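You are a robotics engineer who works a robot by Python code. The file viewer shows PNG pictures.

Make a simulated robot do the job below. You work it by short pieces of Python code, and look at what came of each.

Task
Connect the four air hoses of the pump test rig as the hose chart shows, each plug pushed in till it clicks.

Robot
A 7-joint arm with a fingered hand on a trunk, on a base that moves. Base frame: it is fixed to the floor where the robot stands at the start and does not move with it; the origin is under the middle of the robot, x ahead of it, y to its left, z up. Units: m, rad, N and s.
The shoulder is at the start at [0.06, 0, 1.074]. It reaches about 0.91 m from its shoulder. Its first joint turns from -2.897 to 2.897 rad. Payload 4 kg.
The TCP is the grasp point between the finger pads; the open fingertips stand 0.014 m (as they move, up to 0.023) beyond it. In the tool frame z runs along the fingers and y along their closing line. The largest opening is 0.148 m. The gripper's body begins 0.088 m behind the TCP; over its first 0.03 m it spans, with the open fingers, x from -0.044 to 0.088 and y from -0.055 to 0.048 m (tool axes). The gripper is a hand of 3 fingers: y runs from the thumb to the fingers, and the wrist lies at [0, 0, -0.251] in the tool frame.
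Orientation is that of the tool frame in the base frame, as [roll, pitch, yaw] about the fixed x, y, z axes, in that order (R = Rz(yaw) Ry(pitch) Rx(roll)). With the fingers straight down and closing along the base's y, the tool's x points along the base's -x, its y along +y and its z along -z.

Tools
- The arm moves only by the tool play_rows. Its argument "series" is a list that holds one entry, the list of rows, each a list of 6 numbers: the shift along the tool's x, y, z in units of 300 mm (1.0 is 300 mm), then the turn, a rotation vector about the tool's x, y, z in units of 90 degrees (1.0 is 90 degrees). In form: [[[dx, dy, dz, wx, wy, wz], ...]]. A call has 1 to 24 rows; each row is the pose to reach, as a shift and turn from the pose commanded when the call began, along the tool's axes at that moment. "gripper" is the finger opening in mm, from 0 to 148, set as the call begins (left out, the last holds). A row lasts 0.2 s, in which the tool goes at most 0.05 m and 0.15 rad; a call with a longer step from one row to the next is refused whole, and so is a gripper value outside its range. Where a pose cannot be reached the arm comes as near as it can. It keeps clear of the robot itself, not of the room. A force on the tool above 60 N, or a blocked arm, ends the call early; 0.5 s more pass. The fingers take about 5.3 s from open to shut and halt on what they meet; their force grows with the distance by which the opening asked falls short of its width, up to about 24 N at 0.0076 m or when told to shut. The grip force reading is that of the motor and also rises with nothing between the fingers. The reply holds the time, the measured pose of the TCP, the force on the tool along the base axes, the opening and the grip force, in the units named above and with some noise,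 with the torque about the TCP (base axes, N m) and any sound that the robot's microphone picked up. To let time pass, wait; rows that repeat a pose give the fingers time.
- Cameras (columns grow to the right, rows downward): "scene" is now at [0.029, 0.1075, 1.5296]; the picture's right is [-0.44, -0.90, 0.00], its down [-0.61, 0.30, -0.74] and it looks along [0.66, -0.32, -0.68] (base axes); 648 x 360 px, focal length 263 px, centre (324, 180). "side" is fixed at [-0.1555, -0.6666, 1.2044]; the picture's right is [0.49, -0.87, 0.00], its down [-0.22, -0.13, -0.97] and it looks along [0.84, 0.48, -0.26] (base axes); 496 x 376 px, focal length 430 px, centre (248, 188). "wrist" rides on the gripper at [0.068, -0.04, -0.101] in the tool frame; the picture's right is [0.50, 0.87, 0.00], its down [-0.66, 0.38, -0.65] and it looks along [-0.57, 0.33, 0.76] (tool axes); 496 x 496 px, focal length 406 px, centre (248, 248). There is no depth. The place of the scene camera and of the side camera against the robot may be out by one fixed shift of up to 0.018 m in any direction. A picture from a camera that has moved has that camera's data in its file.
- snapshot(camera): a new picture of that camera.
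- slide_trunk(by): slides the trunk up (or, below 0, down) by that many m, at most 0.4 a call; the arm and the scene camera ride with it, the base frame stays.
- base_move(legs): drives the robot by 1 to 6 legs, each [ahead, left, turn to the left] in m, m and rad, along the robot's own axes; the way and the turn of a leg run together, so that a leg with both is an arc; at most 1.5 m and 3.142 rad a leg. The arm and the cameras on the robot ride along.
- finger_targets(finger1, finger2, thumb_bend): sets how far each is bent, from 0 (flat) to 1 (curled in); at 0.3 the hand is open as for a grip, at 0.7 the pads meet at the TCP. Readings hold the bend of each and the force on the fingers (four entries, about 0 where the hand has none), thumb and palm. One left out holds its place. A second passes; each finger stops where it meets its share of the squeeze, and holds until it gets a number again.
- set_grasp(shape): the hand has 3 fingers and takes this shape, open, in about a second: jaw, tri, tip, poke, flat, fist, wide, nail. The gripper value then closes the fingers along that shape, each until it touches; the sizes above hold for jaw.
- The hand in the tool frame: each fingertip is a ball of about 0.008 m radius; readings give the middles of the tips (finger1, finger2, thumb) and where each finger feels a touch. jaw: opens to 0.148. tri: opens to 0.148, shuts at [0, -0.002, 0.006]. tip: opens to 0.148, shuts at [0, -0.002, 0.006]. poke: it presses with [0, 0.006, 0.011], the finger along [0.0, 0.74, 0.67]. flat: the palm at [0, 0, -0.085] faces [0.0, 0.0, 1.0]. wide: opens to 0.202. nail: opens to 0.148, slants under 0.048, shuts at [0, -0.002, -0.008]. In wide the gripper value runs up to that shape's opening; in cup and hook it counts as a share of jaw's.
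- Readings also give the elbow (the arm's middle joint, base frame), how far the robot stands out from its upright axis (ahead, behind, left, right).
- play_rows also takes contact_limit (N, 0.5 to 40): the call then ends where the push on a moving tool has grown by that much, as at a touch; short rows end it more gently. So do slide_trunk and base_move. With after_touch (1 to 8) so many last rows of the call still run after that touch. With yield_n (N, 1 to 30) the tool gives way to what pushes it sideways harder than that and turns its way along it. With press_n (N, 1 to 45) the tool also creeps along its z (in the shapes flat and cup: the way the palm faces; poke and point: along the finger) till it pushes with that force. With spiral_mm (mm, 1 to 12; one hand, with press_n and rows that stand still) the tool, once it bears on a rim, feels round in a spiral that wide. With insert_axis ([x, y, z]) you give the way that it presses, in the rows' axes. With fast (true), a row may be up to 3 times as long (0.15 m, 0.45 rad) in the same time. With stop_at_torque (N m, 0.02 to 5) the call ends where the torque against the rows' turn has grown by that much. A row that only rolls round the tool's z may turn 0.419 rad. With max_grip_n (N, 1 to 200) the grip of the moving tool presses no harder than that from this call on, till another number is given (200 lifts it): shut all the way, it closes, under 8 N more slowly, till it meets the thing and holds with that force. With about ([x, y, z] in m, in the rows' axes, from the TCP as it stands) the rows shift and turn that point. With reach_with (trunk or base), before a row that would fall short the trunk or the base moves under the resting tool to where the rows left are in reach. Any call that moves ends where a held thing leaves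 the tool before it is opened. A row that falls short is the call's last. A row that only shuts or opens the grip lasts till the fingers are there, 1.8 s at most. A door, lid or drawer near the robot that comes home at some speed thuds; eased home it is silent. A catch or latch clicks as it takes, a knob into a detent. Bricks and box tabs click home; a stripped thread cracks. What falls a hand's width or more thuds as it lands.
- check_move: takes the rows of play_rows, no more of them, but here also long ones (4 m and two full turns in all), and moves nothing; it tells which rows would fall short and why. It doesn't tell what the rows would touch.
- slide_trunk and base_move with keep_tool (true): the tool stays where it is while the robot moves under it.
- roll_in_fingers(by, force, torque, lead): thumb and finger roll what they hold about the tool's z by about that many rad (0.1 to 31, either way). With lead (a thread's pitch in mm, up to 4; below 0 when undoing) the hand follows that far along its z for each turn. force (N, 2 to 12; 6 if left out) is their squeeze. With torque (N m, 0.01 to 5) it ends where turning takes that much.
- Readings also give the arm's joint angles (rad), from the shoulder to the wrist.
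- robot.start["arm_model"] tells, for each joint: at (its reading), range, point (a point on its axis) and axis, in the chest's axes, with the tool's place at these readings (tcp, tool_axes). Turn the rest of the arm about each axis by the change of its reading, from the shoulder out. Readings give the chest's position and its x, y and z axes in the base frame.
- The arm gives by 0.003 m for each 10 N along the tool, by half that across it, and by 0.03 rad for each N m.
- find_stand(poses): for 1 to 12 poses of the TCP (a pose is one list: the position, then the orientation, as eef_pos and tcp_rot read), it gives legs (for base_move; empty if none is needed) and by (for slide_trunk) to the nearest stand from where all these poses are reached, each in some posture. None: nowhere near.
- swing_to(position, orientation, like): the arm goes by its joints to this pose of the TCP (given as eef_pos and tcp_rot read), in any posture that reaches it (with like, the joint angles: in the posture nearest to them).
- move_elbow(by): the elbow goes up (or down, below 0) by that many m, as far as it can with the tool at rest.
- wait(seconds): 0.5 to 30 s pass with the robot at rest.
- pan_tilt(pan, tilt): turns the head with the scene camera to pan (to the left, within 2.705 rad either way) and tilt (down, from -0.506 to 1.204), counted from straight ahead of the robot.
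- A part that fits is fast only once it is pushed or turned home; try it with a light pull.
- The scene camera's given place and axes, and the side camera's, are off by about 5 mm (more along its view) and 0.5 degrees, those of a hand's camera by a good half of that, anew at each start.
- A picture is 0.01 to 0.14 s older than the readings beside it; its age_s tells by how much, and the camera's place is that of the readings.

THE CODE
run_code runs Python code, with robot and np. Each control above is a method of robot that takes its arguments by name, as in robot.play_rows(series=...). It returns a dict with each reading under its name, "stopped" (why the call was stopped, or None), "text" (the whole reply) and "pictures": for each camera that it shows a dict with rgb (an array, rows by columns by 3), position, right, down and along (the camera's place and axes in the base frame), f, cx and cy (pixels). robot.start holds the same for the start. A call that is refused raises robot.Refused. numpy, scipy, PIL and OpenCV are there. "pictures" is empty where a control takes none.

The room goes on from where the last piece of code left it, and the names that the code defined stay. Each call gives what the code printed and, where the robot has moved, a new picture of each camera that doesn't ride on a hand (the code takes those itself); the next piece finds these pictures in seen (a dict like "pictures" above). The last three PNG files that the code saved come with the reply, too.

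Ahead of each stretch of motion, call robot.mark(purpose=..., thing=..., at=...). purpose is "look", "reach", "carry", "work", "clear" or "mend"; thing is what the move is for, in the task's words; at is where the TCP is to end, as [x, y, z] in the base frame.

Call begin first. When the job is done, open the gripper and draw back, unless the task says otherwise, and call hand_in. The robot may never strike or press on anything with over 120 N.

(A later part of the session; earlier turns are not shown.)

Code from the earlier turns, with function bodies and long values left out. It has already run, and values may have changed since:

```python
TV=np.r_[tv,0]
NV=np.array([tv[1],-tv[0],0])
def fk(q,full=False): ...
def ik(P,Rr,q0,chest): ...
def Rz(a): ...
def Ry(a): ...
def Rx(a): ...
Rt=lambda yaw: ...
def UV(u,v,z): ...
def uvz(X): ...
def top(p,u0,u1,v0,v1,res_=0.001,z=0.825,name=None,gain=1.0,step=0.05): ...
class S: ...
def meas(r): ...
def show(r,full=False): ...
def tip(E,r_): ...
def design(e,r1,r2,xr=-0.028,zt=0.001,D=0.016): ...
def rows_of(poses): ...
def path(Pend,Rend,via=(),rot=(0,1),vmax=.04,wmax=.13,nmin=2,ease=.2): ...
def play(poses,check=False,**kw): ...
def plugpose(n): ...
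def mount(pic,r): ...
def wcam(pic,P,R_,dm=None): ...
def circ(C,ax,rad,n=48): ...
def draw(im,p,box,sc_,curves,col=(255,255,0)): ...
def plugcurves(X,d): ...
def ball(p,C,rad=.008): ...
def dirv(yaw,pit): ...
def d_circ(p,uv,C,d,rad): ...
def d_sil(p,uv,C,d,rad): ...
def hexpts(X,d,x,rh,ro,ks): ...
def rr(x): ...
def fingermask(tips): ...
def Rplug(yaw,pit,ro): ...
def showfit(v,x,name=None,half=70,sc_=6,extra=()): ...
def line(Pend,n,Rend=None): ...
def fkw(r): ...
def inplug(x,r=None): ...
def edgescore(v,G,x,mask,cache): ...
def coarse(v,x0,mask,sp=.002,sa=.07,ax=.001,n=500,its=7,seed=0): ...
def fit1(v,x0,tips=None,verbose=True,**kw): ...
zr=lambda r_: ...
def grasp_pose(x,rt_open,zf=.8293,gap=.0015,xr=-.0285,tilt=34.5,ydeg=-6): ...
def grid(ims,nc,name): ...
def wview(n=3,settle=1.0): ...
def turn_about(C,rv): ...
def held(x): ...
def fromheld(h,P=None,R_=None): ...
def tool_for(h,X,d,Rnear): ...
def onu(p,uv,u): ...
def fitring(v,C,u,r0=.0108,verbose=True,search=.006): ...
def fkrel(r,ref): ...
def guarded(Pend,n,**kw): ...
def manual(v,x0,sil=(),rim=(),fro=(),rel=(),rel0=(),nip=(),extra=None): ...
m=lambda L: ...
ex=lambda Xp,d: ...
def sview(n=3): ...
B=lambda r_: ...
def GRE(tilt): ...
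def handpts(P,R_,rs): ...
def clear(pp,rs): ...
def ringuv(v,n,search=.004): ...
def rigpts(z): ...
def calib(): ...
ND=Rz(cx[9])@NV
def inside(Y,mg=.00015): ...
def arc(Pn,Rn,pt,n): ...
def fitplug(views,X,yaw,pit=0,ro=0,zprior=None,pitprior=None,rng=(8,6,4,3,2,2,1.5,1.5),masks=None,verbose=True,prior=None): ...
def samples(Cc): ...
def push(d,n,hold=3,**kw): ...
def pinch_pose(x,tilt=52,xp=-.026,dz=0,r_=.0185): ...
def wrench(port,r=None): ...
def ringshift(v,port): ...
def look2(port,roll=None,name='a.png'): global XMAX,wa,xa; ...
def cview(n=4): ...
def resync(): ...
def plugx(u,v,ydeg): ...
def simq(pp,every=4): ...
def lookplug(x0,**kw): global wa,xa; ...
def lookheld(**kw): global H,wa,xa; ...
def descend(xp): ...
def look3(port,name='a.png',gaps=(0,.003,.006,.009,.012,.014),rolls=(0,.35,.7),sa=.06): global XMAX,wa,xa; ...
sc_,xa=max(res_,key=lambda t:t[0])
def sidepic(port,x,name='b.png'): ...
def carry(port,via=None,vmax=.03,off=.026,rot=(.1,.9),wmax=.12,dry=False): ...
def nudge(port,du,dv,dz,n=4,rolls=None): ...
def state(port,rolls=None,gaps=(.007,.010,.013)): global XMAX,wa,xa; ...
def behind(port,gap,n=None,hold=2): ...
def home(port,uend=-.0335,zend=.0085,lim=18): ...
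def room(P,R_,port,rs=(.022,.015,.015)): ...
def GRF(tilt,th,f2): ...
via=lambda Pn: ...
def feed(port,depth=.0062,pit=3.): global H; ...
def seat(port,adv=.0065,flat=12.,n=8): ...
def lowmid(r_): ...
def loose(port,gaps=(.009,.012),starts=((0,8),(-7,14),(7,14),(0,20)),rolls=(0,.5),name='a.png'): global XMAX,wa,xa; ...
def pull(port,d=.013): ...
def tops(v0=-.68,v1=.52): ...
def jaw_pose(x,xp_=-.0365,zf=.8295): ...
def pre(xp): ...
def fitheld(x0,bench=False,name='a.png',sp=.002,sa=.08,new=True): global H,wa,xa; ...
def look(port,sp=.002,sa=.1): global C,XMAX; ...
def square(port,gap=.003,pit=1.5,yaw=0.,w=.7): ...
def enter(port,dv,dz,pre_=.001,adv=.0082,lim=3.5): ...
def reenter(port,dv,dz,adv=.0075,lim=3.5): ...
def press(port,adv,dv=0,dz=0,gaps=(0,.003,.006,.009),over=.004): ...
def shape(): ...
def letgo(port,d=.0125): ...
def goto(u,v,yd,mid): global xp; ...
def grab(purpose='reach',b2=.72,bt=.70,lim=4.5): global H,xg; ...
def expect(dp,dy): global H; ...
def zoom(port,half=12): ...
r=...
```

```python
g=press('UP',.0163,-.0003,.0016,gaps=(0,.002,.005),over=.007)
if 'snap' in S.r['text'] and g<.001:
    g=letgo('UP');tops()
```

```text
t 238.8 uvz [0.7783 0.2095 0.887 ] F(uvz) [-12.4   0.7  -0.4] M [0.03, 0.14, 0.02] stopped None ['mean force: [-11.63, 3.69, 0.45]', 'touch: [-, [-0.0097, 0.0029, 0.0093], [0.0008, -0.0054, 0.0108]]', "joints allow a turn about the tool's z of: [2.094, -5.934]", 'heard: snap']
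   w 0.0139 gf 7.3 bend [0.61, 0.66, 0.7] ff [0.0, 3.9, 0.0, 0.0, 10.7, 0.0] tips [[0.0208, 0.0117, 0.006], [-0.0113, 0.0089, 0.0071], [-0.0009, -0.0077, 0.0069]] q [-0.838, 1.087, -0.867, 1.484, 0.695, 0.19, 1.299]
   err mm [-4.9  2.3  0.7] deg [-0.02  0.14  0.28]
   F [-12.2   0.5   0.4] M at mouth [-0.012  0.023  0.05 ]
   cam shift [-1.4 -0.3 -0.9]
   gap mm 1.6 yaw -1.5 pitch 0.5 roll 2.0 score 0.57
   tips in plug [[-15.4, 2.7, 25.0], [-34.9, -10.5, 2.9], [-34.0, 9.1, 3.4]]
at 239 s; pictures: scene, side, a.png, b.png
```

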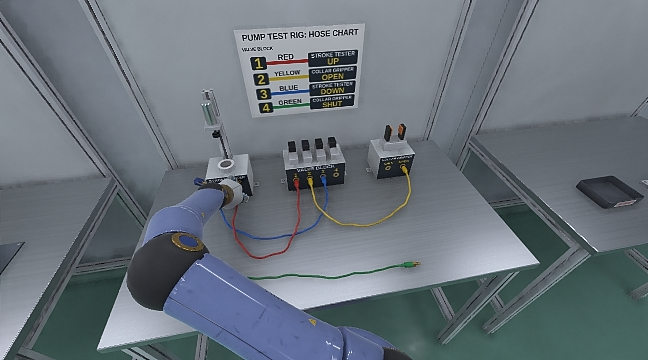

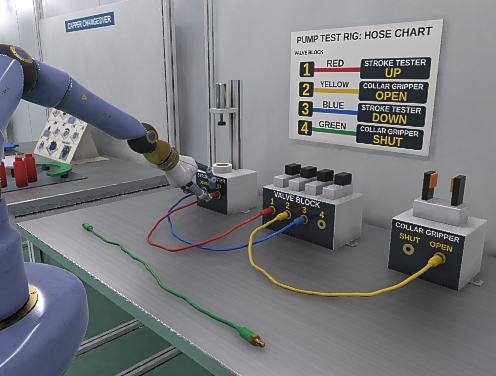

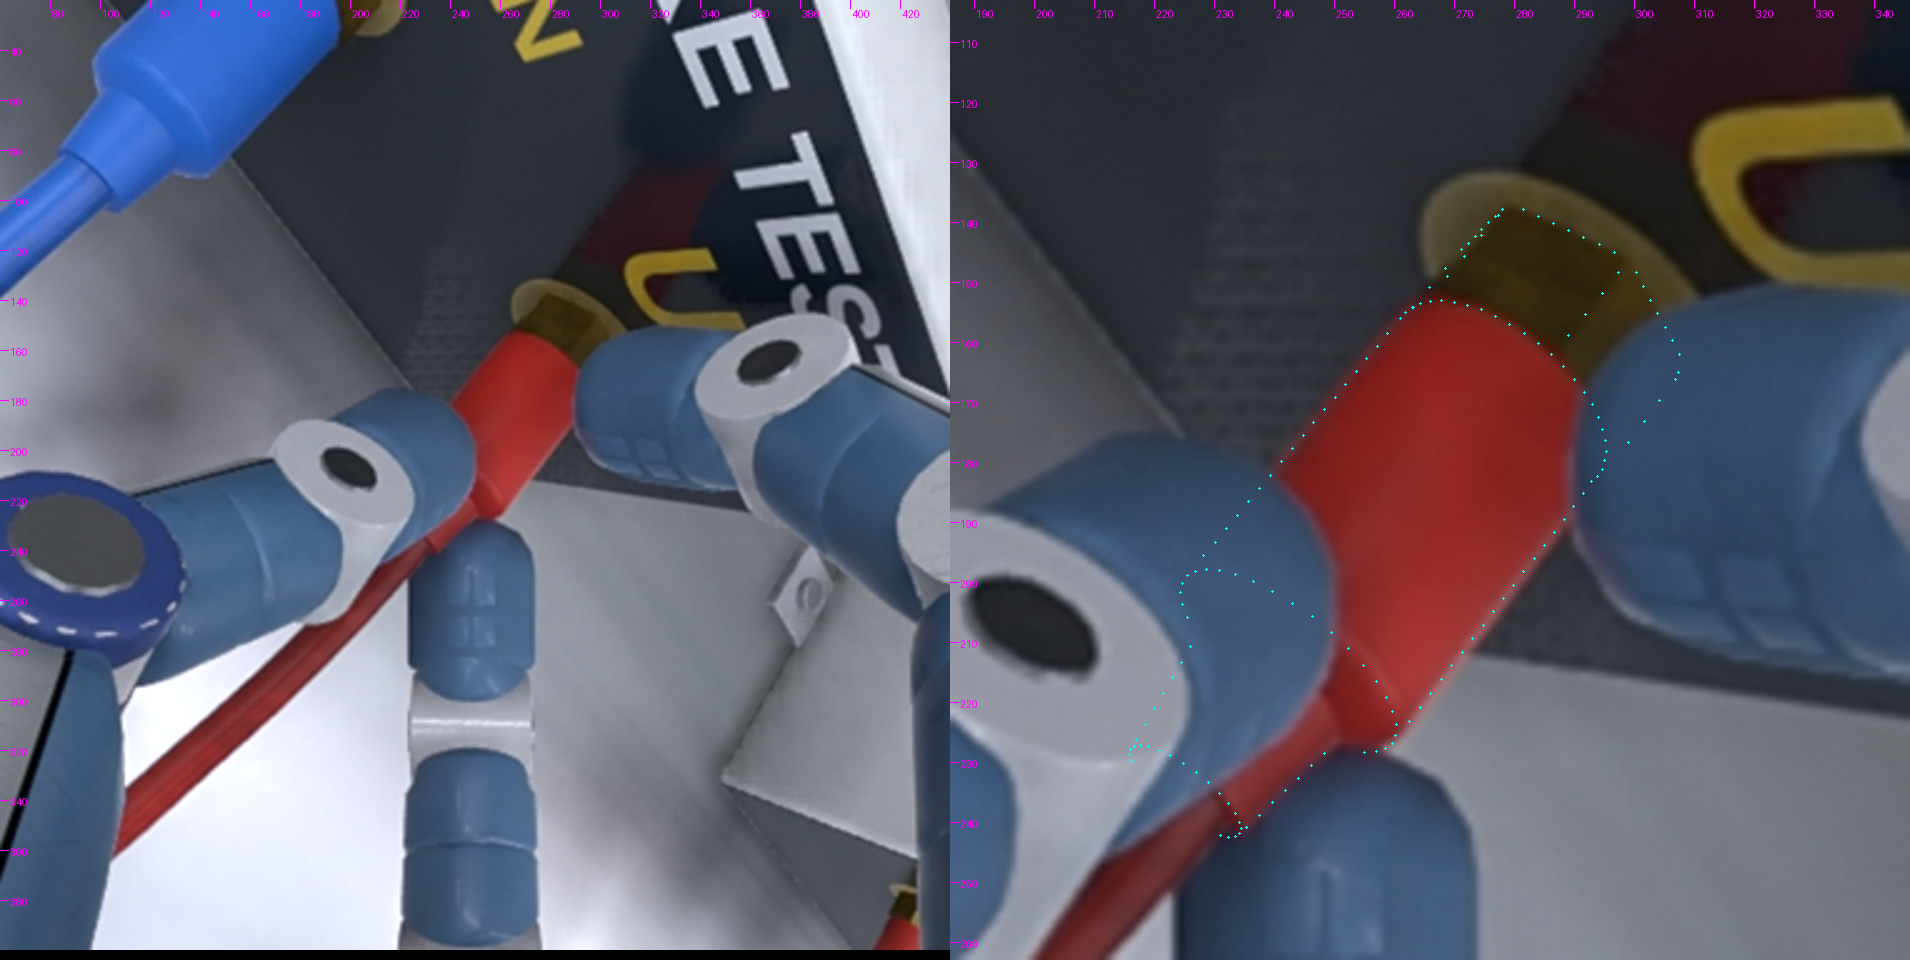

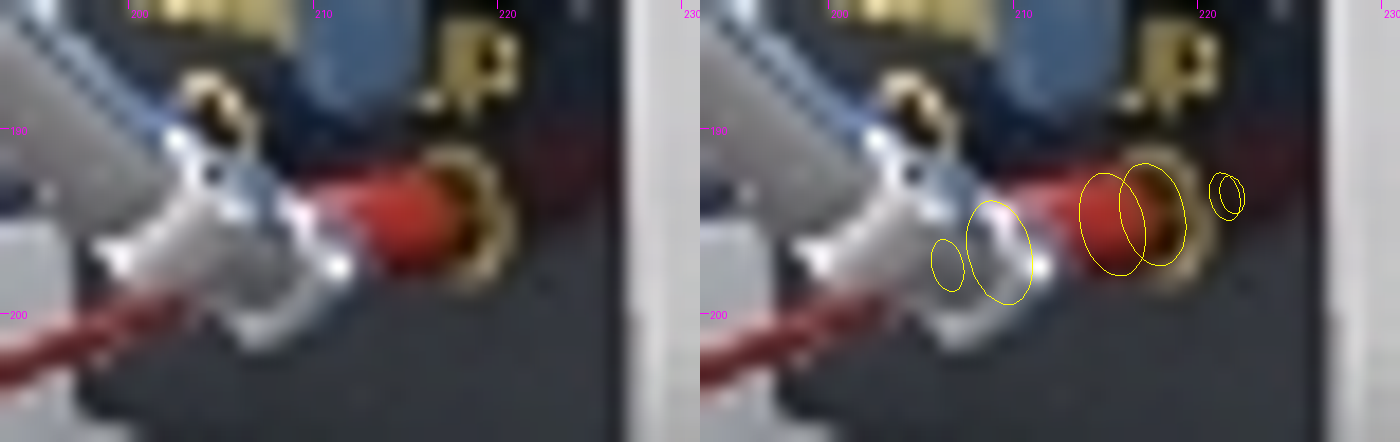

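```python
g=letgo('UP');print(g);tops()
```

```text
t 240.3 uvz [0.7709 0.207  0.8865] F(uvz) [-1.6  0.3  1.1] M [-0.02, 0.01, 0.04] stopped None ['touch: [-, [-0.0042, 0.0017, 0.0121], [-0.0026, -0.0031, 0.0099]]', "joints allow a turn about the tool's z of: [2.094, -5.934]"]
   w 0.0138 gf 0.4 bend [0.61, 0.7, 0.7] ff [0.1, 0.7, 0.0, 0.0, 0.9, 0.0] tips [[0.0208, 0.0117, 0.006], [-0.0069, 0.0058, 0.0045], [-0.0004, -0.008, 0.0058]] q [-0.86, 1.07, -0.866, 1.531, 0.696, 0.161, 1.297]
   err mm [ 0.2 -0.2  0.2] deg [-0.13 -0.09  0.1 ]
   F [-1.6  0.3  1.1] M at mouth [-0.023  0.036  0.03 ]
t 241.3 uvz [0.7713 0.2073 0.886 ] F(uvz) [0.1 0.1 0.6] M [-0.01, 0.01, 0.01] stopped None ['mean force: [-0.28, -0.28, 0.2]']
   w 0.0195 gf 0.1 bend [0.61, 0.66, 0.66] ff [0.1, 0.1, 0.1, 0.1, 0.0, 0.0] tips [[0.0208, 0.0117, 0.006], [-0.0119, 0.0072, 0.006], [-0.0001, -0.0146, 0.0058]] q [-0.86, 1.072, -0.866, 1.529, 0.696, 0.161, 1.299]
   err mm [ 0.6  0.1 -0.3] deg [-0.13 -0.09  0.1 ]
   cam shift [-0.9  0.4 -1. ]
   gap mm -0.0 yaw -0.5 pitch 1.8 roll 2.0 score 0.64
   f1 [-24.    0.4  25.2] rho 25.2 elev 89.0
   f2 [-45.9 -11.1   3.3] rho 11.6 elev 17.0
   th [-45.2  13.7   2.8] rho 13.9 elev 12.0
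-4.462571286804377e-05
at 241 s; pictures: scene, side, a.png, b.png
```

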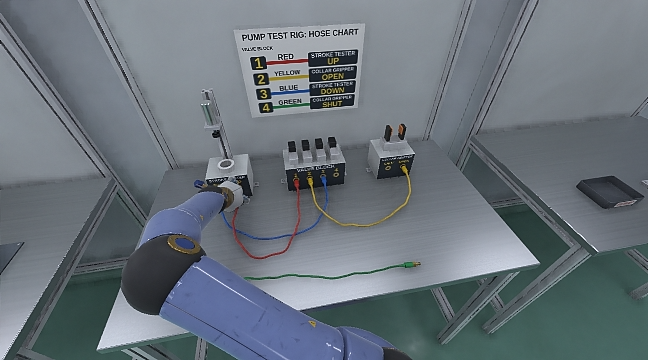

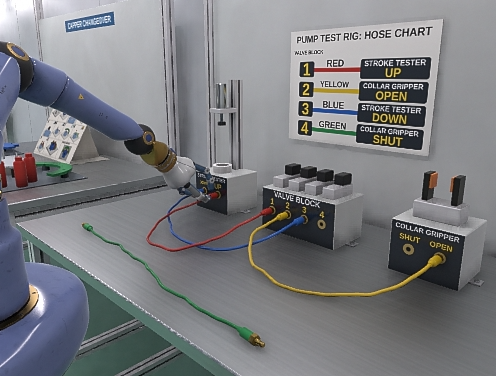

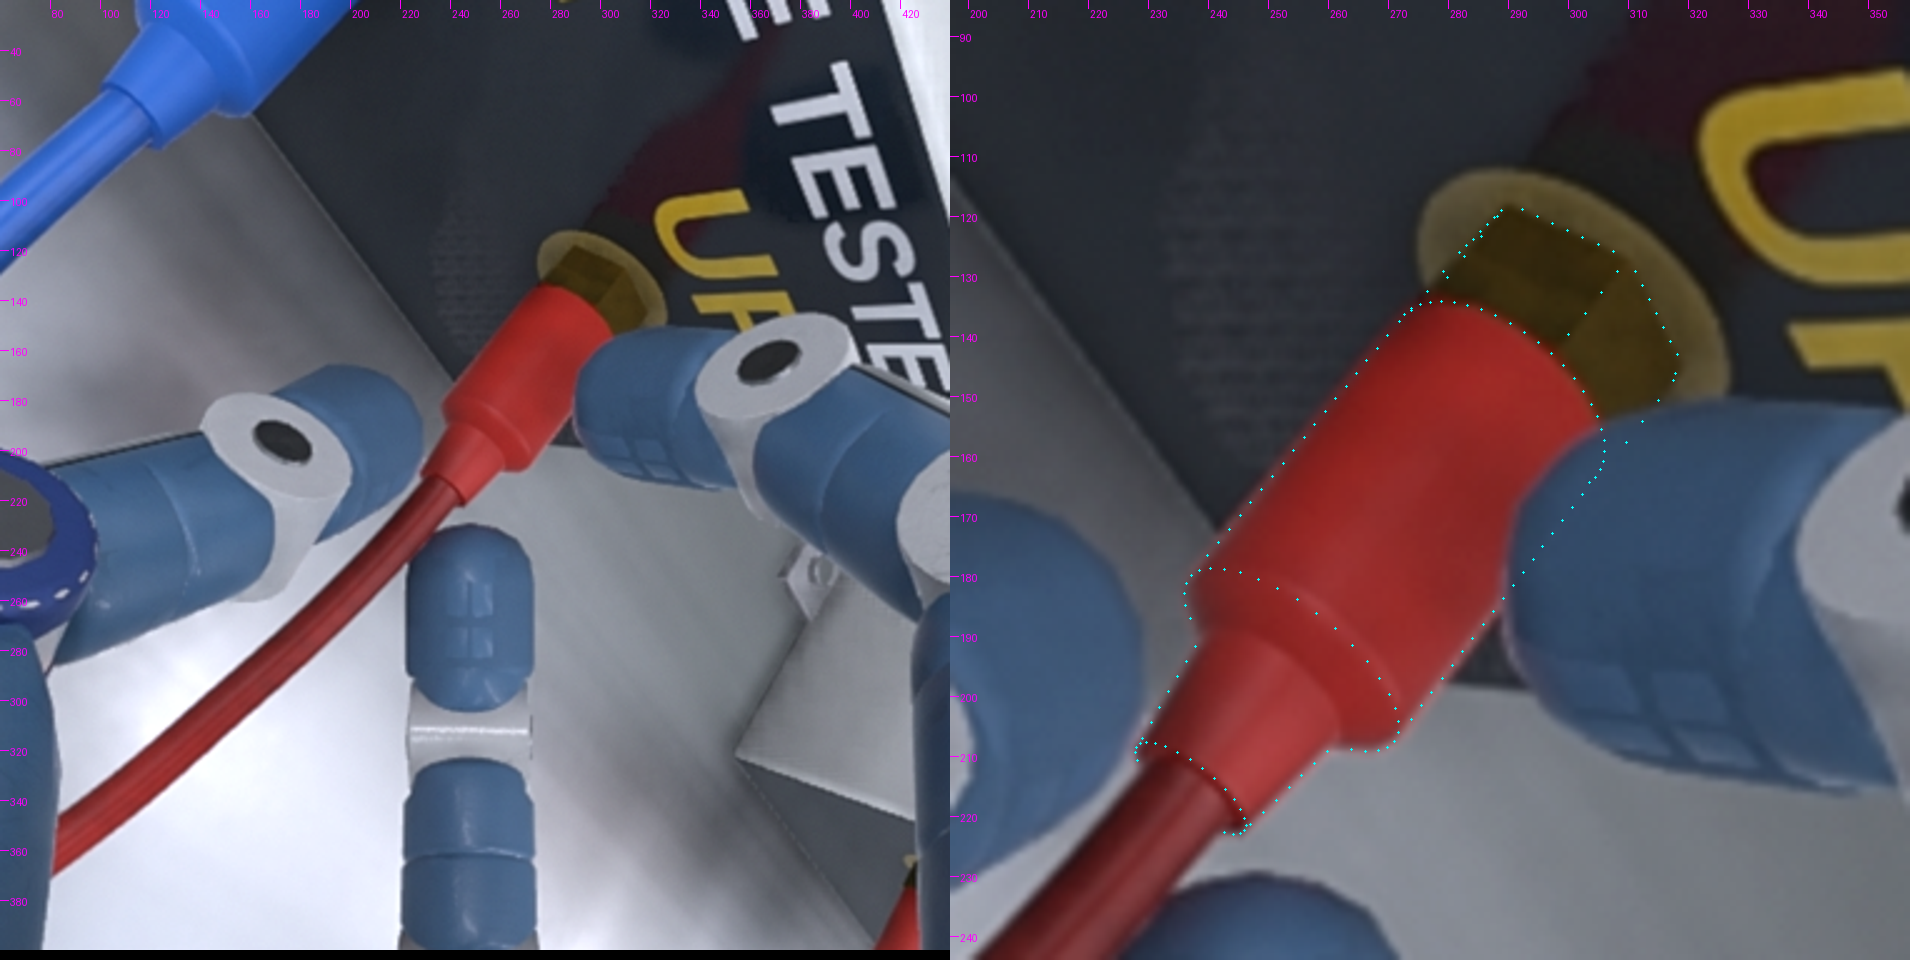

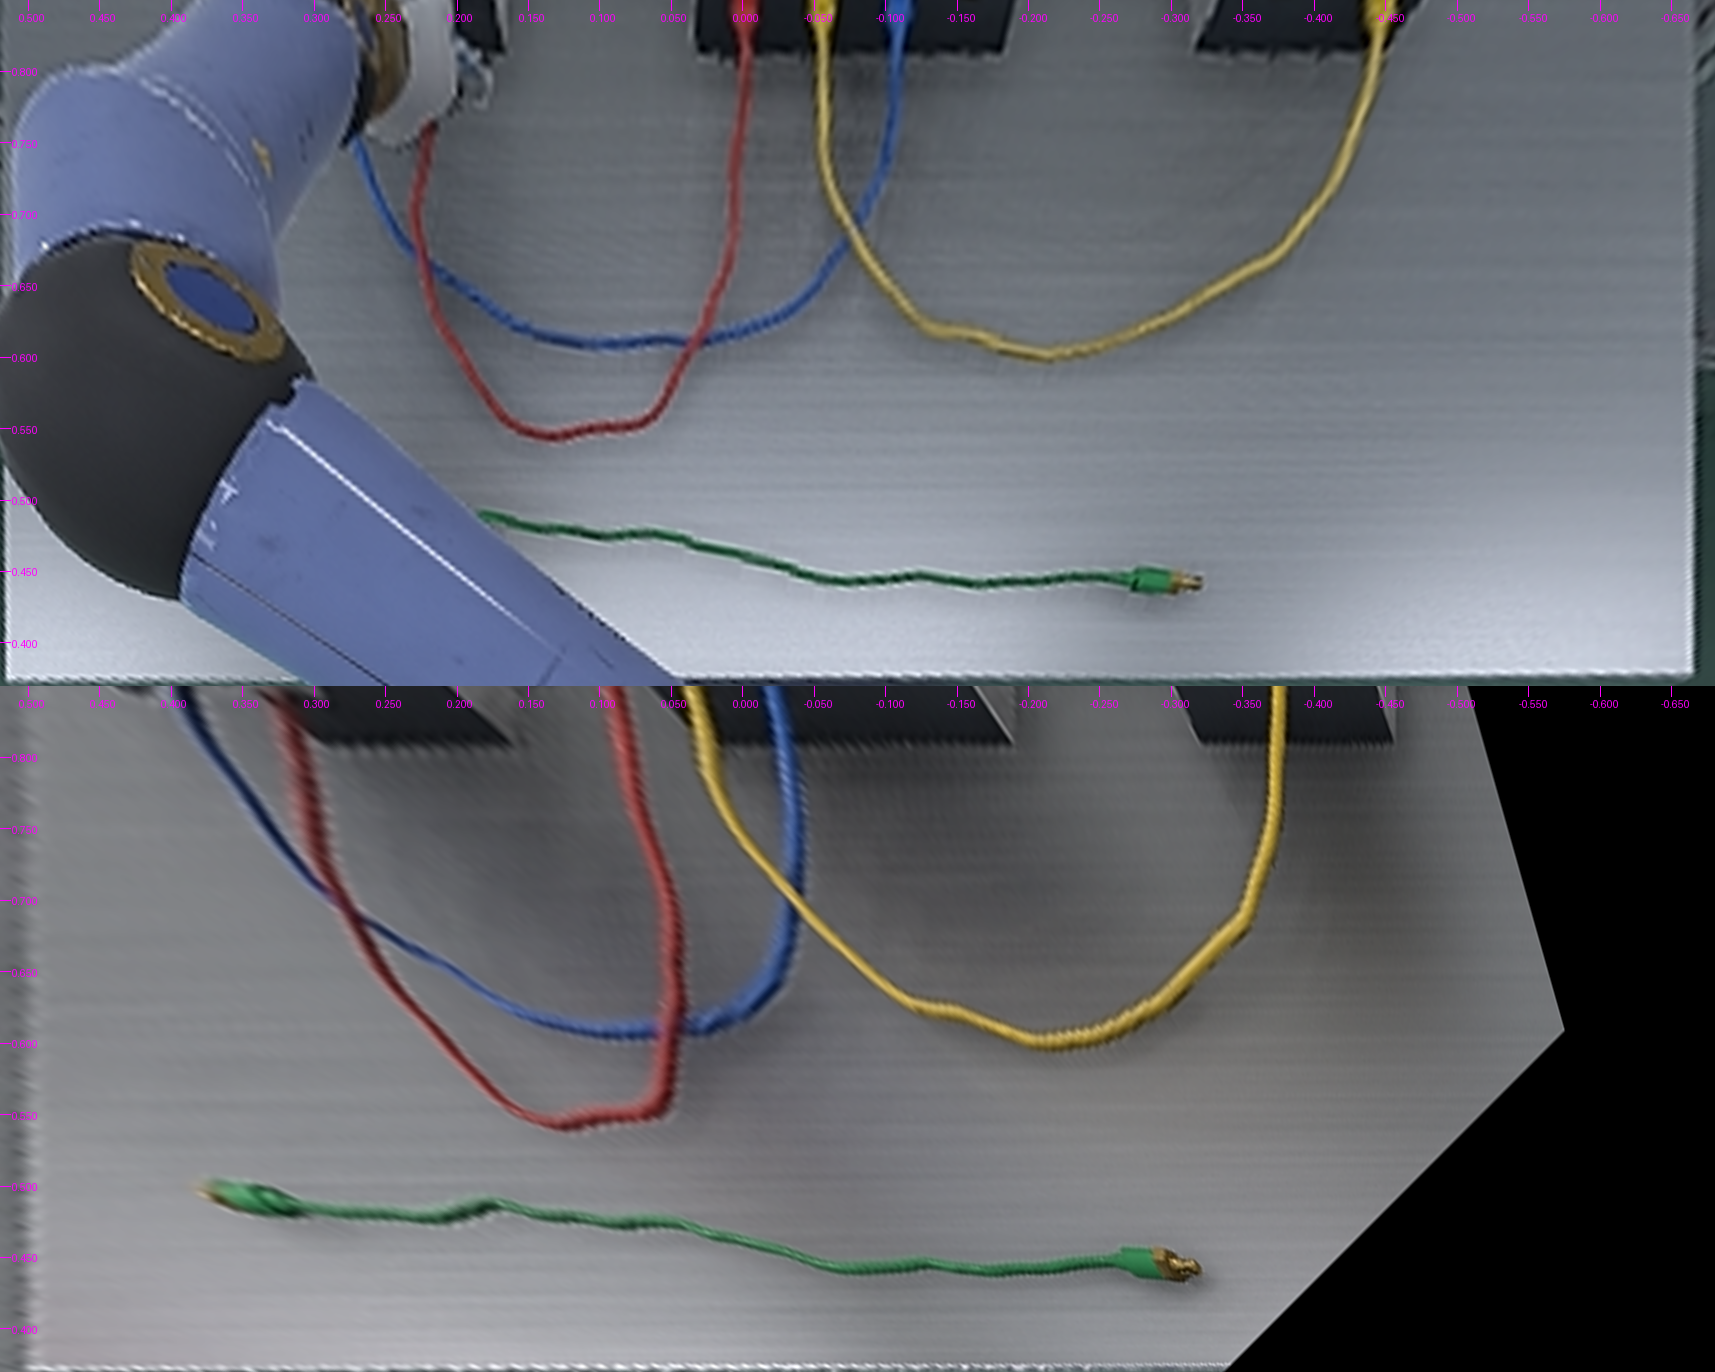

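```python
THING='green hose plug for SHUT'
goto(.443,-.286,-91,[UV(.65,.08,.945)])
```

```text
rows 22 lowest body 0.865 ('palm', 21) lowest 0.834 ('f2', 21) max u 0.797 ('f1', 0)
every row is in reach
fingertips at the last pose, as now bent (base frame): [[0.355, -0.385, 0.866], [0.348, -0.363, 0.841], [0.373, -0.37, 0.841]]
   [-1.03  0.96 -1.01  1.73  0.68  0.19  1.34] elbow [0.25 0.2  1.25] 0.0
   [-1.29  1.11 -1.33  2.01  0.73  0.37  1.64] elbow [0.19 0.23 1.22] 0.0
   [-1.31  1.3  -1.46  2.13  0.72  0.61  1.92] elbow [0.18 0.26 1.16] 0.0
   [-1.16  1.4  -1.46  2.24  0.74  0.73  2.07] elbow [0.23 0.25 1.13] 0.0
   [-0.91  1.38 -1.28  2.39  0.9   0.46  1.98] elbow [0.31 0.22 1.13] 0.0
   [-0.86  1.38 -1.22  2.39  0.94  0.4   1.96] elbow [0.32 0.22 1.13] 0.0
t 246.1 uvz [ 0.4444 -0.2585  0.8506] F(uvz) [ 0.3 -0.   0.2] M [0.01, 0.01, -0.04] stopped None ["joints allow a turn about the tool's z of: [1.396, -6.283]"]
   w 0.0197 gf 0.0 bend [0.61, 0.66, 0.66] ff [0.0, 0.0, 0.1, 0.0, 0.1, 0.0] tips [[0.0208, 0.0117, 0.006], [-0.0119, 0.0072, 0.006], [-0.0001, -0.0146, 0.0058]] q [-0.855, 1.367, -1.216, 2.389, 0.925, 0.384, 1.984]
   err mm [ 0.9 -0.7 -0.9] deg [ 0.02 -0.22 -0.11]
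free fit [ 0.4423 -0.3027  0.8316] -0.5
plug [ 0.4403 -0.3056  0.8286] yaw -94.03 pitch 0.21 roll -1.5 score 0.53
   f1 [-28.7   1.1  38.5] rho 38.5 elev 88.0
   f2 [-46.5 -12.3  14.1] rho 18.7 elev 49.0
   th [-48.4  12.4  13.7] rho 18.5 elev 48.0
at 246 s; pictures: scene, side, a.png
```

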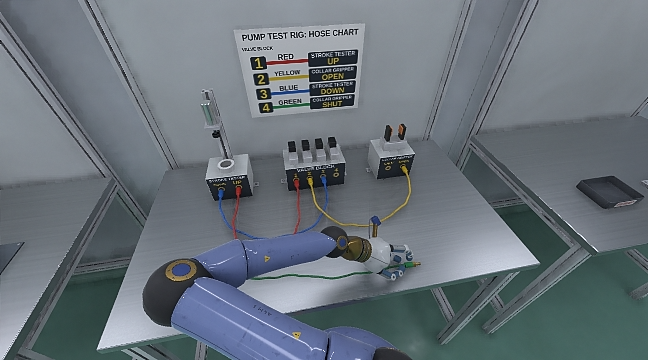

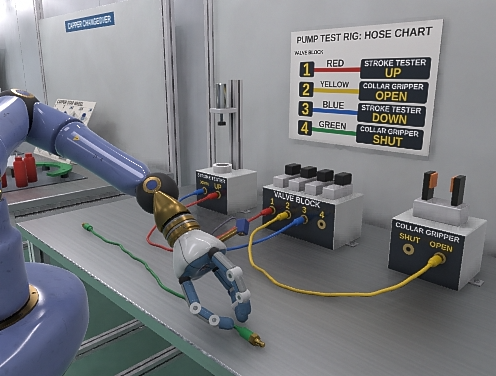

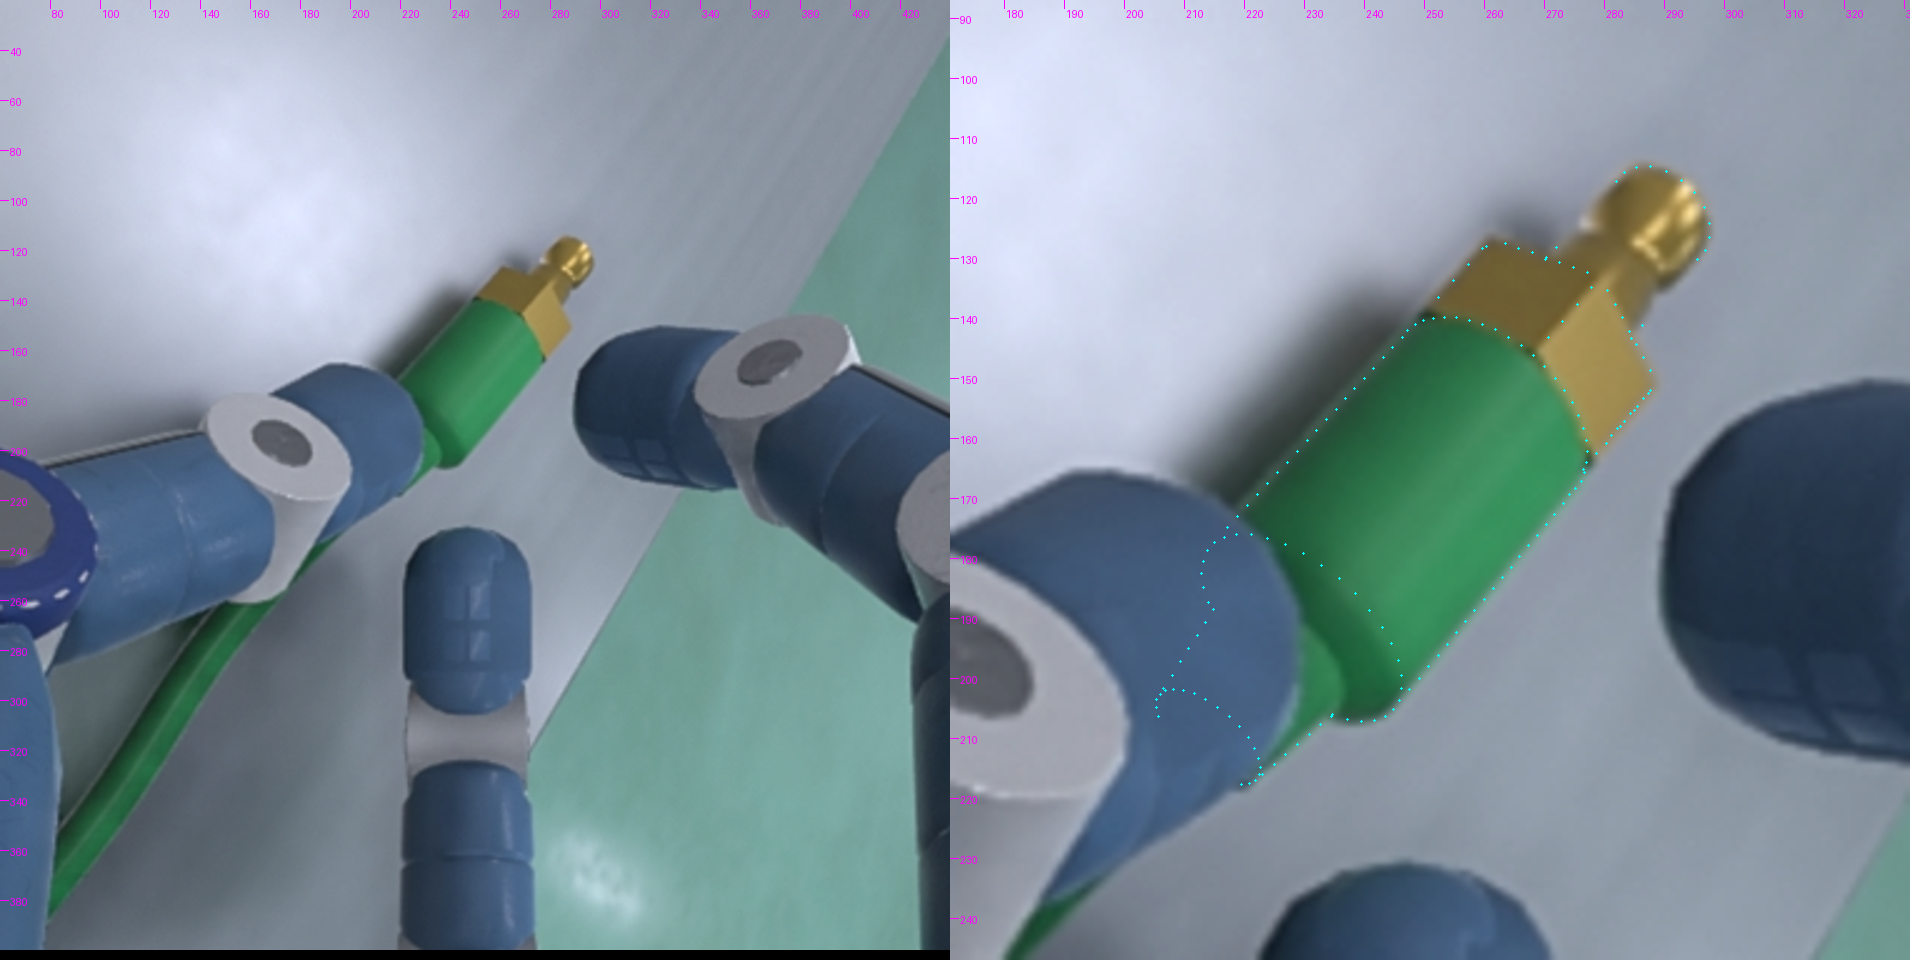

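```python
grab()
```

```text
t 248.3 uvz [ 0.4445 -0.2684  0.8389] F(uvz) [-0.8  1.1  4.2] M [-0.03, -0.01, -0.05] stopped stopped in row 8: the force on the tool changed by as much as was asked; the commanded pose now lies on the row's line, as far along as the tool got ['touch: [-, [-0.0156, 0.0055, 0.0114], [-0.0047, -0.0173, 0.0157]]', "joints allow a turn about the tool's z of: [1.222, -6.283]", "stopped in row 8: the force on the tool changed by as much as was asked; the commanded pose now lies on the row's line, as far along as the tool got"]
   w 0.0197 gf 1.8 bend [0.61, 0.66, 0.66] ff [0.1, 0.7, 0.0, 0.0, 3.7, 0.0] tips [[0.0208, 0.0117, 0.006], [-0.0134, 0.0072, 0.006], [-0.0001, -0.0146, 0.0058]] q [-0.803, 1.408, -1.197, 2.347, 0.934, 0.41, 2.018]
   err mm [ 1.6 -0.   4.9] deg [-0.1  -0.26  0.08]
   touch at mm [ 0.4 -0.1  2. ]
t 249.6 uvz [ 0.444  -0.2686  0.8378] F(uvz) [0.4 0.9 0.4] M [-0.01, 0.01, -0.04] stopped None ['mean force: [0.29, 0.39, 2.03]', 'touch: [-, [-0.0073, 0.0028, 0.0081], [-0.0038, -0.0027, 0.0082]]']
   w 0.0137 gf 3.5 bend [0.61, 0.67, 0.7] ff [0.0, 3.5, 0.0, 0.0, 3.1, 0.1] tips [[0.0208, 0.0117, 0.006], [-0.0095, 0.0087, 0.007], [0.0005, -0.0068, 0.0061]] q [-0.801, 1.408, -1.196, 2.347, 0.935, 0.408, 2.016]
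   err mm [ 1.1 -0.3 -1.7] deg [-0.11 -0.16  0.11]
plug [ 0.4397 -0.3085  0.8307] yaw -90.6 pitch 0.3 roll 3.0 score 0.52 tips apart 18.5 free fit tip off by [1.1 1.8 1.6]
   f1 [-20.9   1.9  24.4] rho 24.4 elev 86.0
   f2 [-37.6  -9.7   1.7] rho 9.8 elev 10.0
   th [-36.7   8.7   2.9] rho 9.2 elev 19.0
at 250 s; pictures: scene, side, a.png
```

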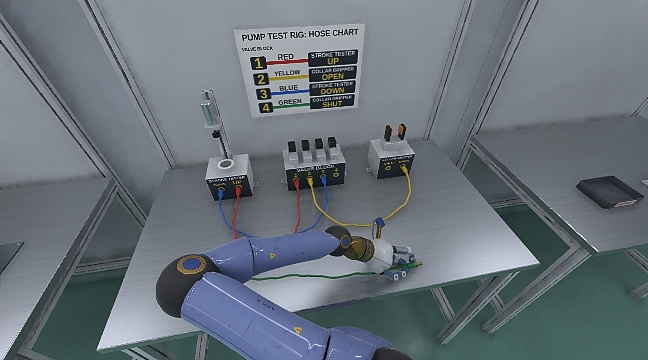

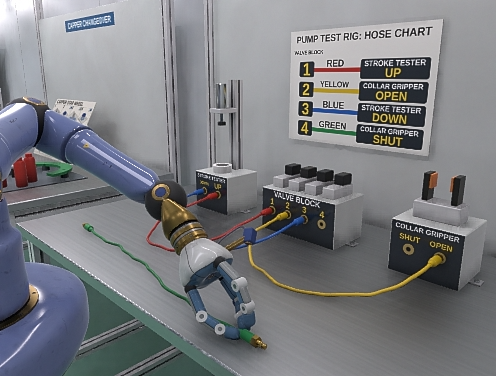

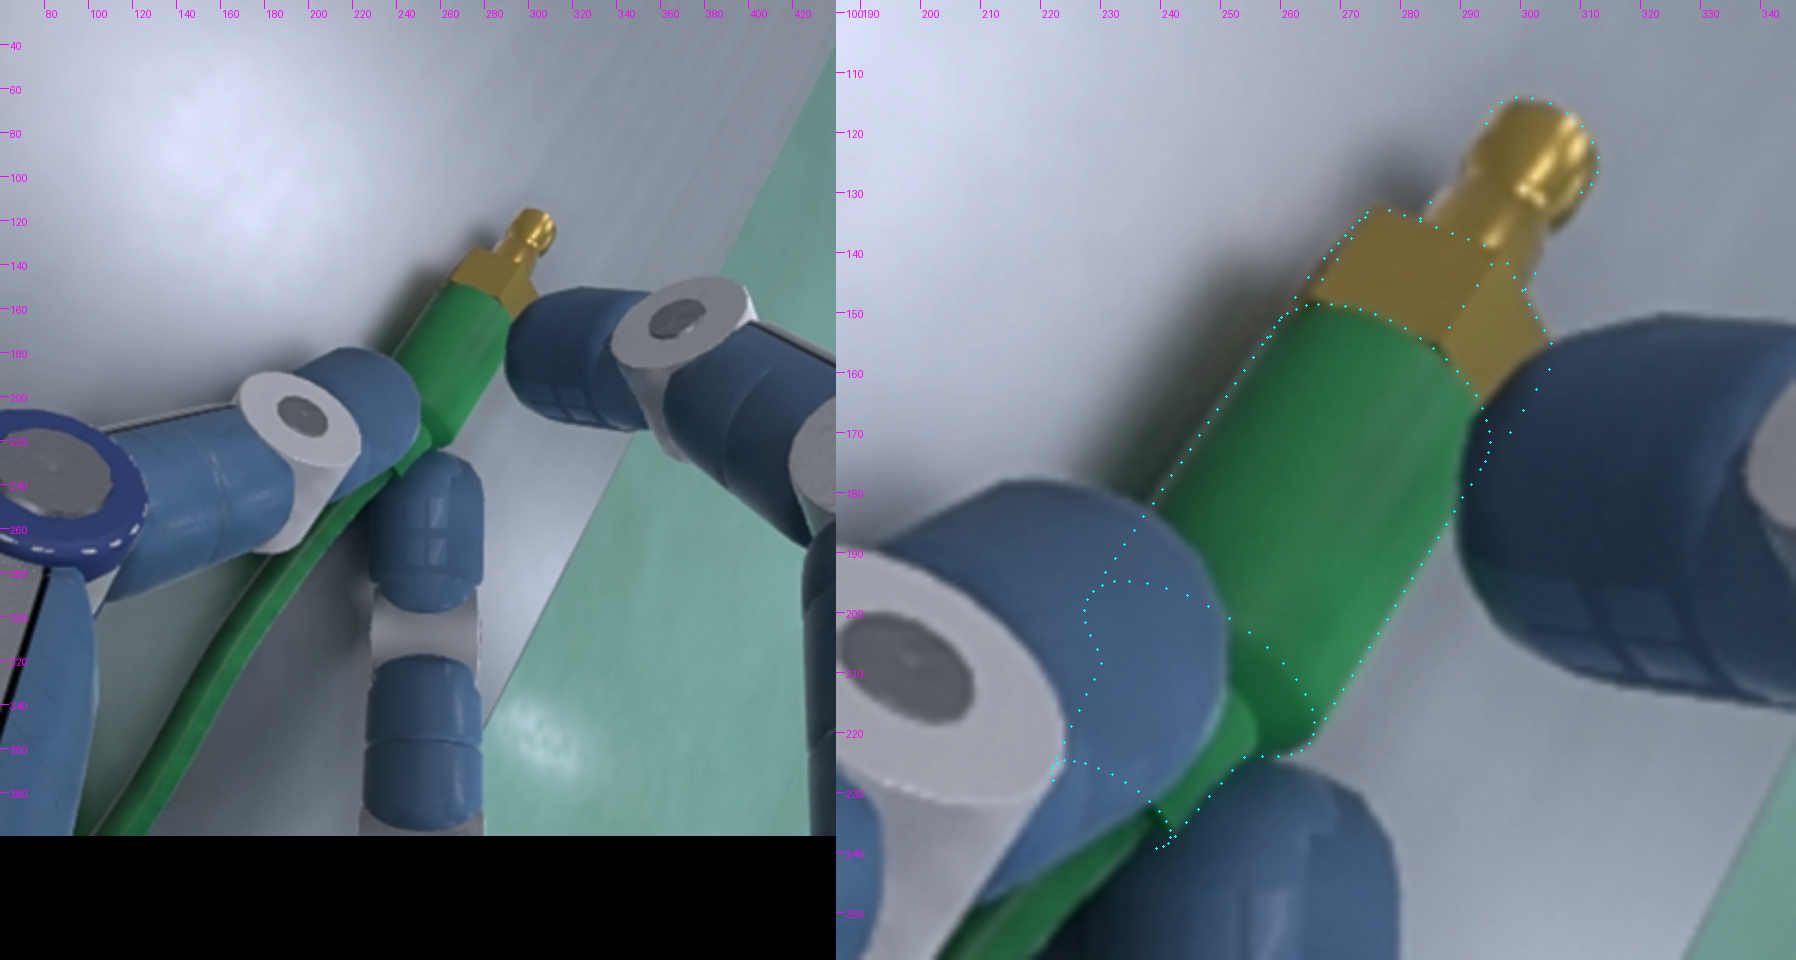

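```python
expect(5.5,-3)
r=carry('SHUT',via=lambda Pn:[S.P+[0,0,.04]-.004*TV, UV(.50,-.345,.915), UV(.715,-.357,.915), Pn-.015*ND+[0,0,.008]],vmax=.023,off=.024,rot=(.08,.85),wmax=.11)
if r['stopped']: resync()
else: look('SHUT',sp=.003,sa=.12)
```

```text
rows 24 lowest body 0.856 ('palm', 0) lowest 0.825 ('f2', 0) max u 0.782 ('f1', 23)
every row is in reach
t 254.7 uvz [ 0.7559 -0.3516  0.8848] F(uvz) [0.6 0.2 0.2] M [0.02, -0.01, 0.04] stopped None ['touch: [-, [-0.0066, 0.0033, 0.0091], [-0.0033, -0.0033, 0.0067]]', "joints allow a turn about the tool's z of: [0.873, -6.109]"]
   w 0.0138 gf 2.8 bend [0.61, 0.67, 0.69] ff [0.1, 3.0, 0.1, 0.1, 2.7, 0.1] tips [[0.0208, 0.0117, 0.006], [-0.0099, 0.0079, 0.0069], [-0.0003, -0.0067, 0.0038]] q [0.728, 0.829, -0.169, 1.607, -1.449, -0.503, 2.155]
   err mm [ 1.7  0.7 -0.1] deg [-0.26 -0.    0.18]
plug [ 0.7939 -0.3557  0.8778] yaw -2.0 pitch 5.0 roll 9.0 score 0.57 tips apart 17.7 free fit tip off by [-1.4  0.7  1.2]
   f1 [-17.3   2.9  22.1] rho 22.3 elev 83.0
   f2 [-37.4  -9.7   2.3] rho 10.0 elev 13.0
   th [-39.3   7.7   5.3] rho 9.3 elev 35.0
ring [ 0.8176 -0.3566  0.8741] r 0.01137 n 78 mad 0.05
   tip-port mm [-7.8 -1.4  3.5] ring-port [-0.  -1.8 -1.7]
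at 255 s; pictures: scene, side, a.png, b.png
```

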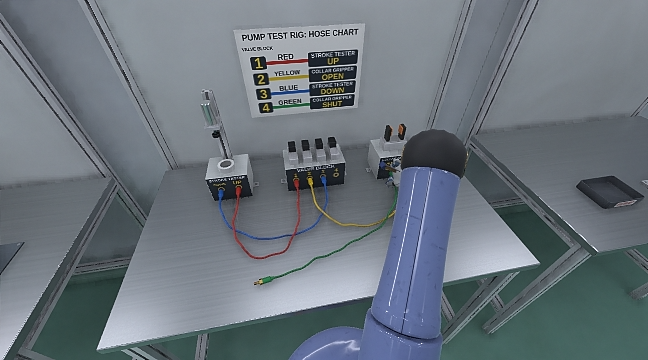

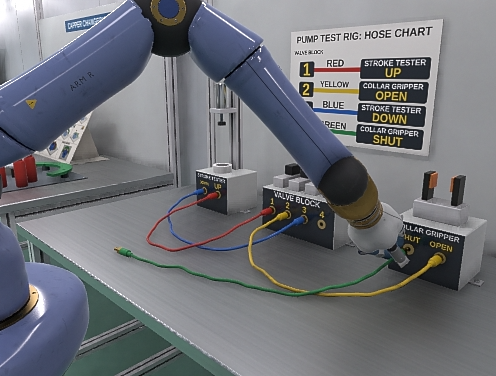

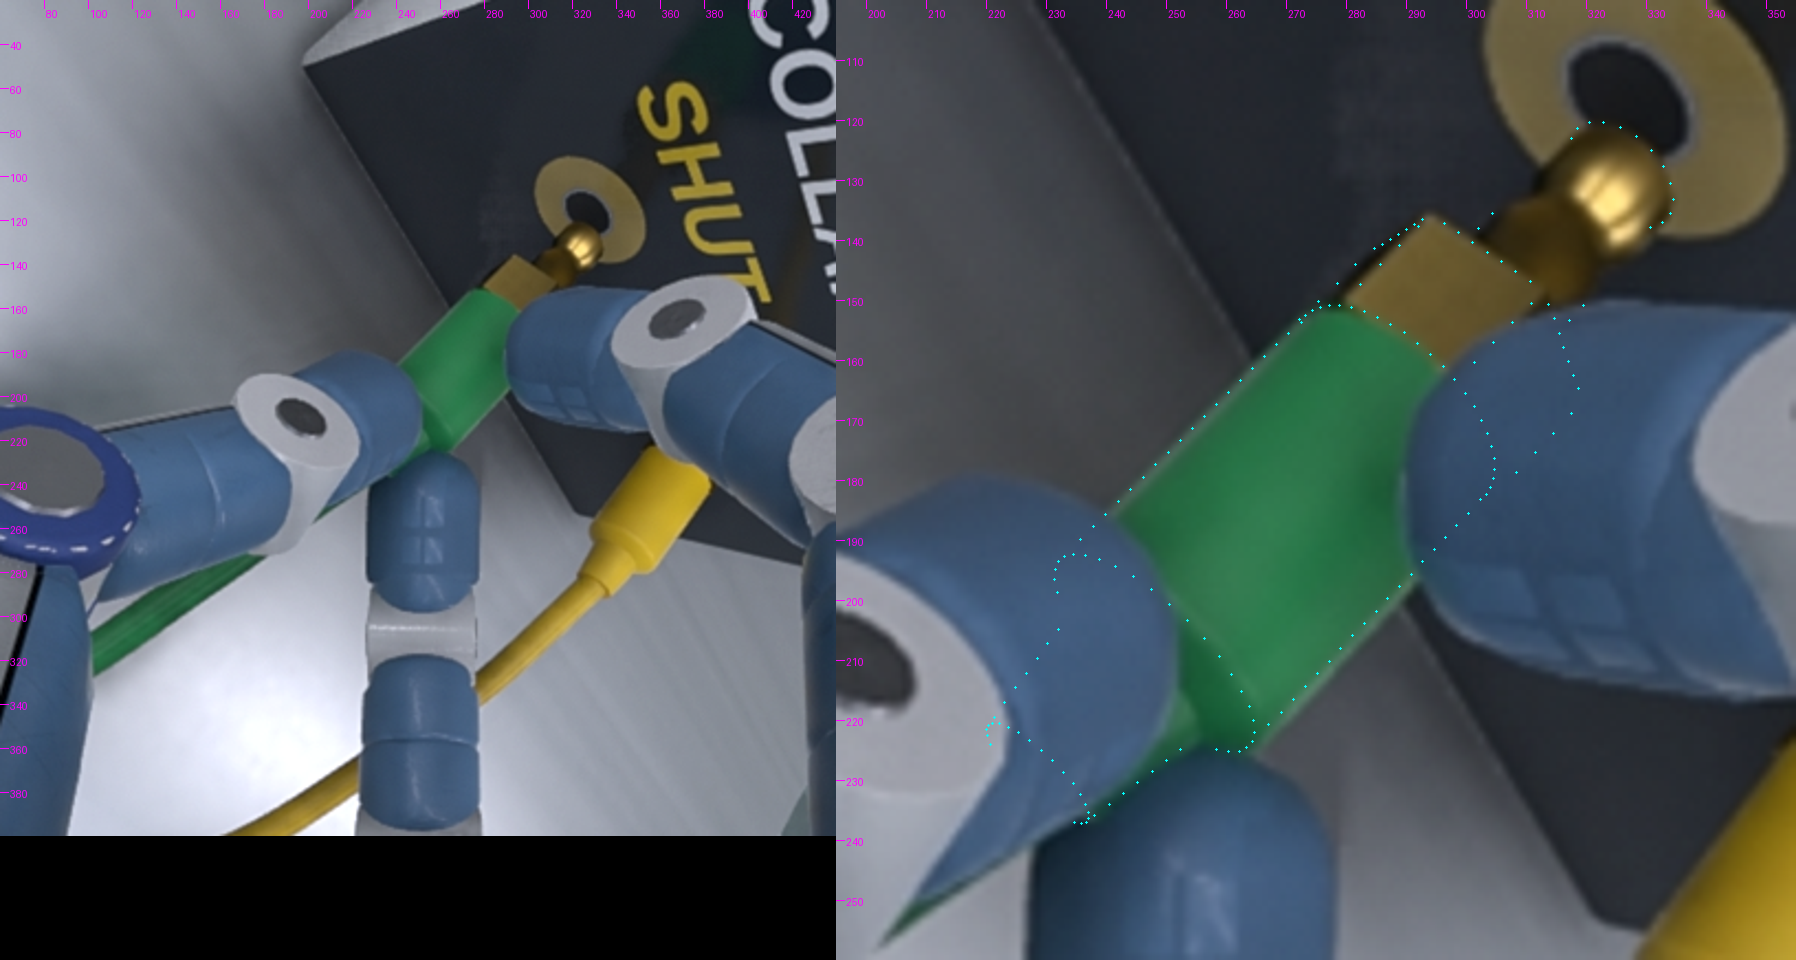

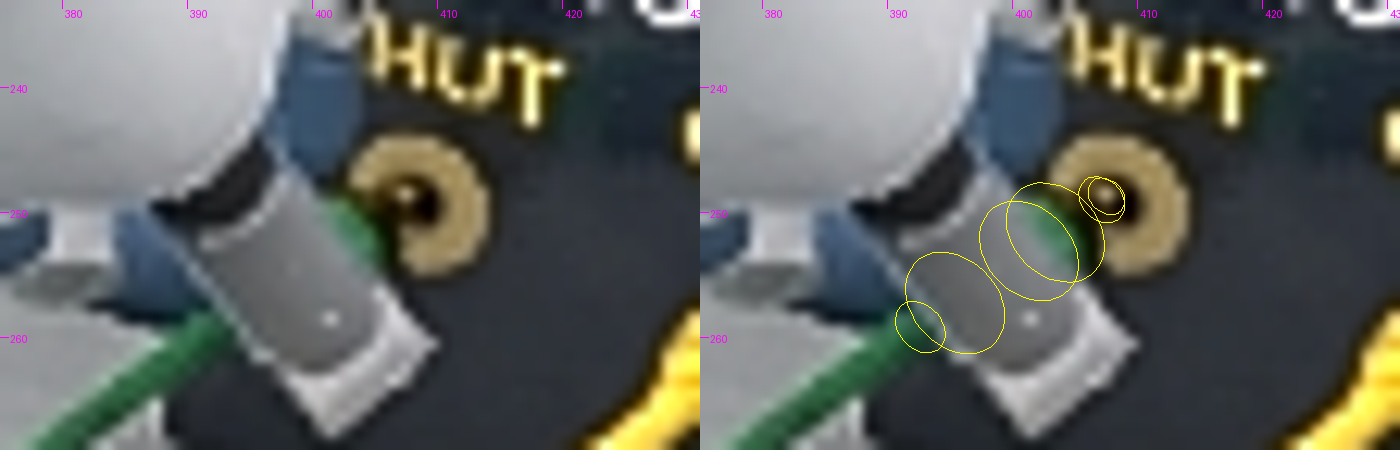

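```python
square('SHUT',gap=.0025,pit=1.5)
```

```text
t 255.7 uvz [ 0.7617 -0.3547  0.8813] F(uvz) [ 0.1 -0.7 -1.2] M [0.02, 0.0, -0.02] stopped None ['touch: [-, [-0.0064, 0.0044, 0.0085], [-0.0044, -0.0034, 0.007]]', "joints allow a turn about the tool's z of: [0.524, -6.109]"]
   w 0.0138 gf 2.8 bend [0.61, 0.67, 0.69] ff [0.0, 3.2, 0.0, 0.1, 2.6, 0.1] tips [[0.0208, 0.0117, 0.006], [-0.0099, 0.0079, 0.0069], [-0.0003, -0.0067, 0.0038]] q [0.693, 0.857, -0.225, 1.52, -1.67, -0.538, 2.386]
   err mm [ 1.9 -0.6 -2.4] deg [-0.02  0.07  0.18]
plug [ 0.7991 -0.3562  0.8746] yaw -0.1 pitch 2.0 roll 8.0 score 0.56 tips apart 17.7 free fit tip off by [-1.2  0.7  1.2]
   f1 [-17.1   3.   21.8] rho 22.0 elev 82.0
   f2 [-37.4  -9.7   2.2] rho 10.0 elev 13.0
   th [-39.2   7.7   5.2] rho 9.3 elev 34.0
ring [ 0.8176 -0.3561  0.8761] r 0.01128 n 71 mad 0.005
   tip-port mm [-2.5 -1.3 -0.6] ring-port [-0.  -1.3  0.4]
at 256 s; pictures: scene, side, a.png, b.png
```

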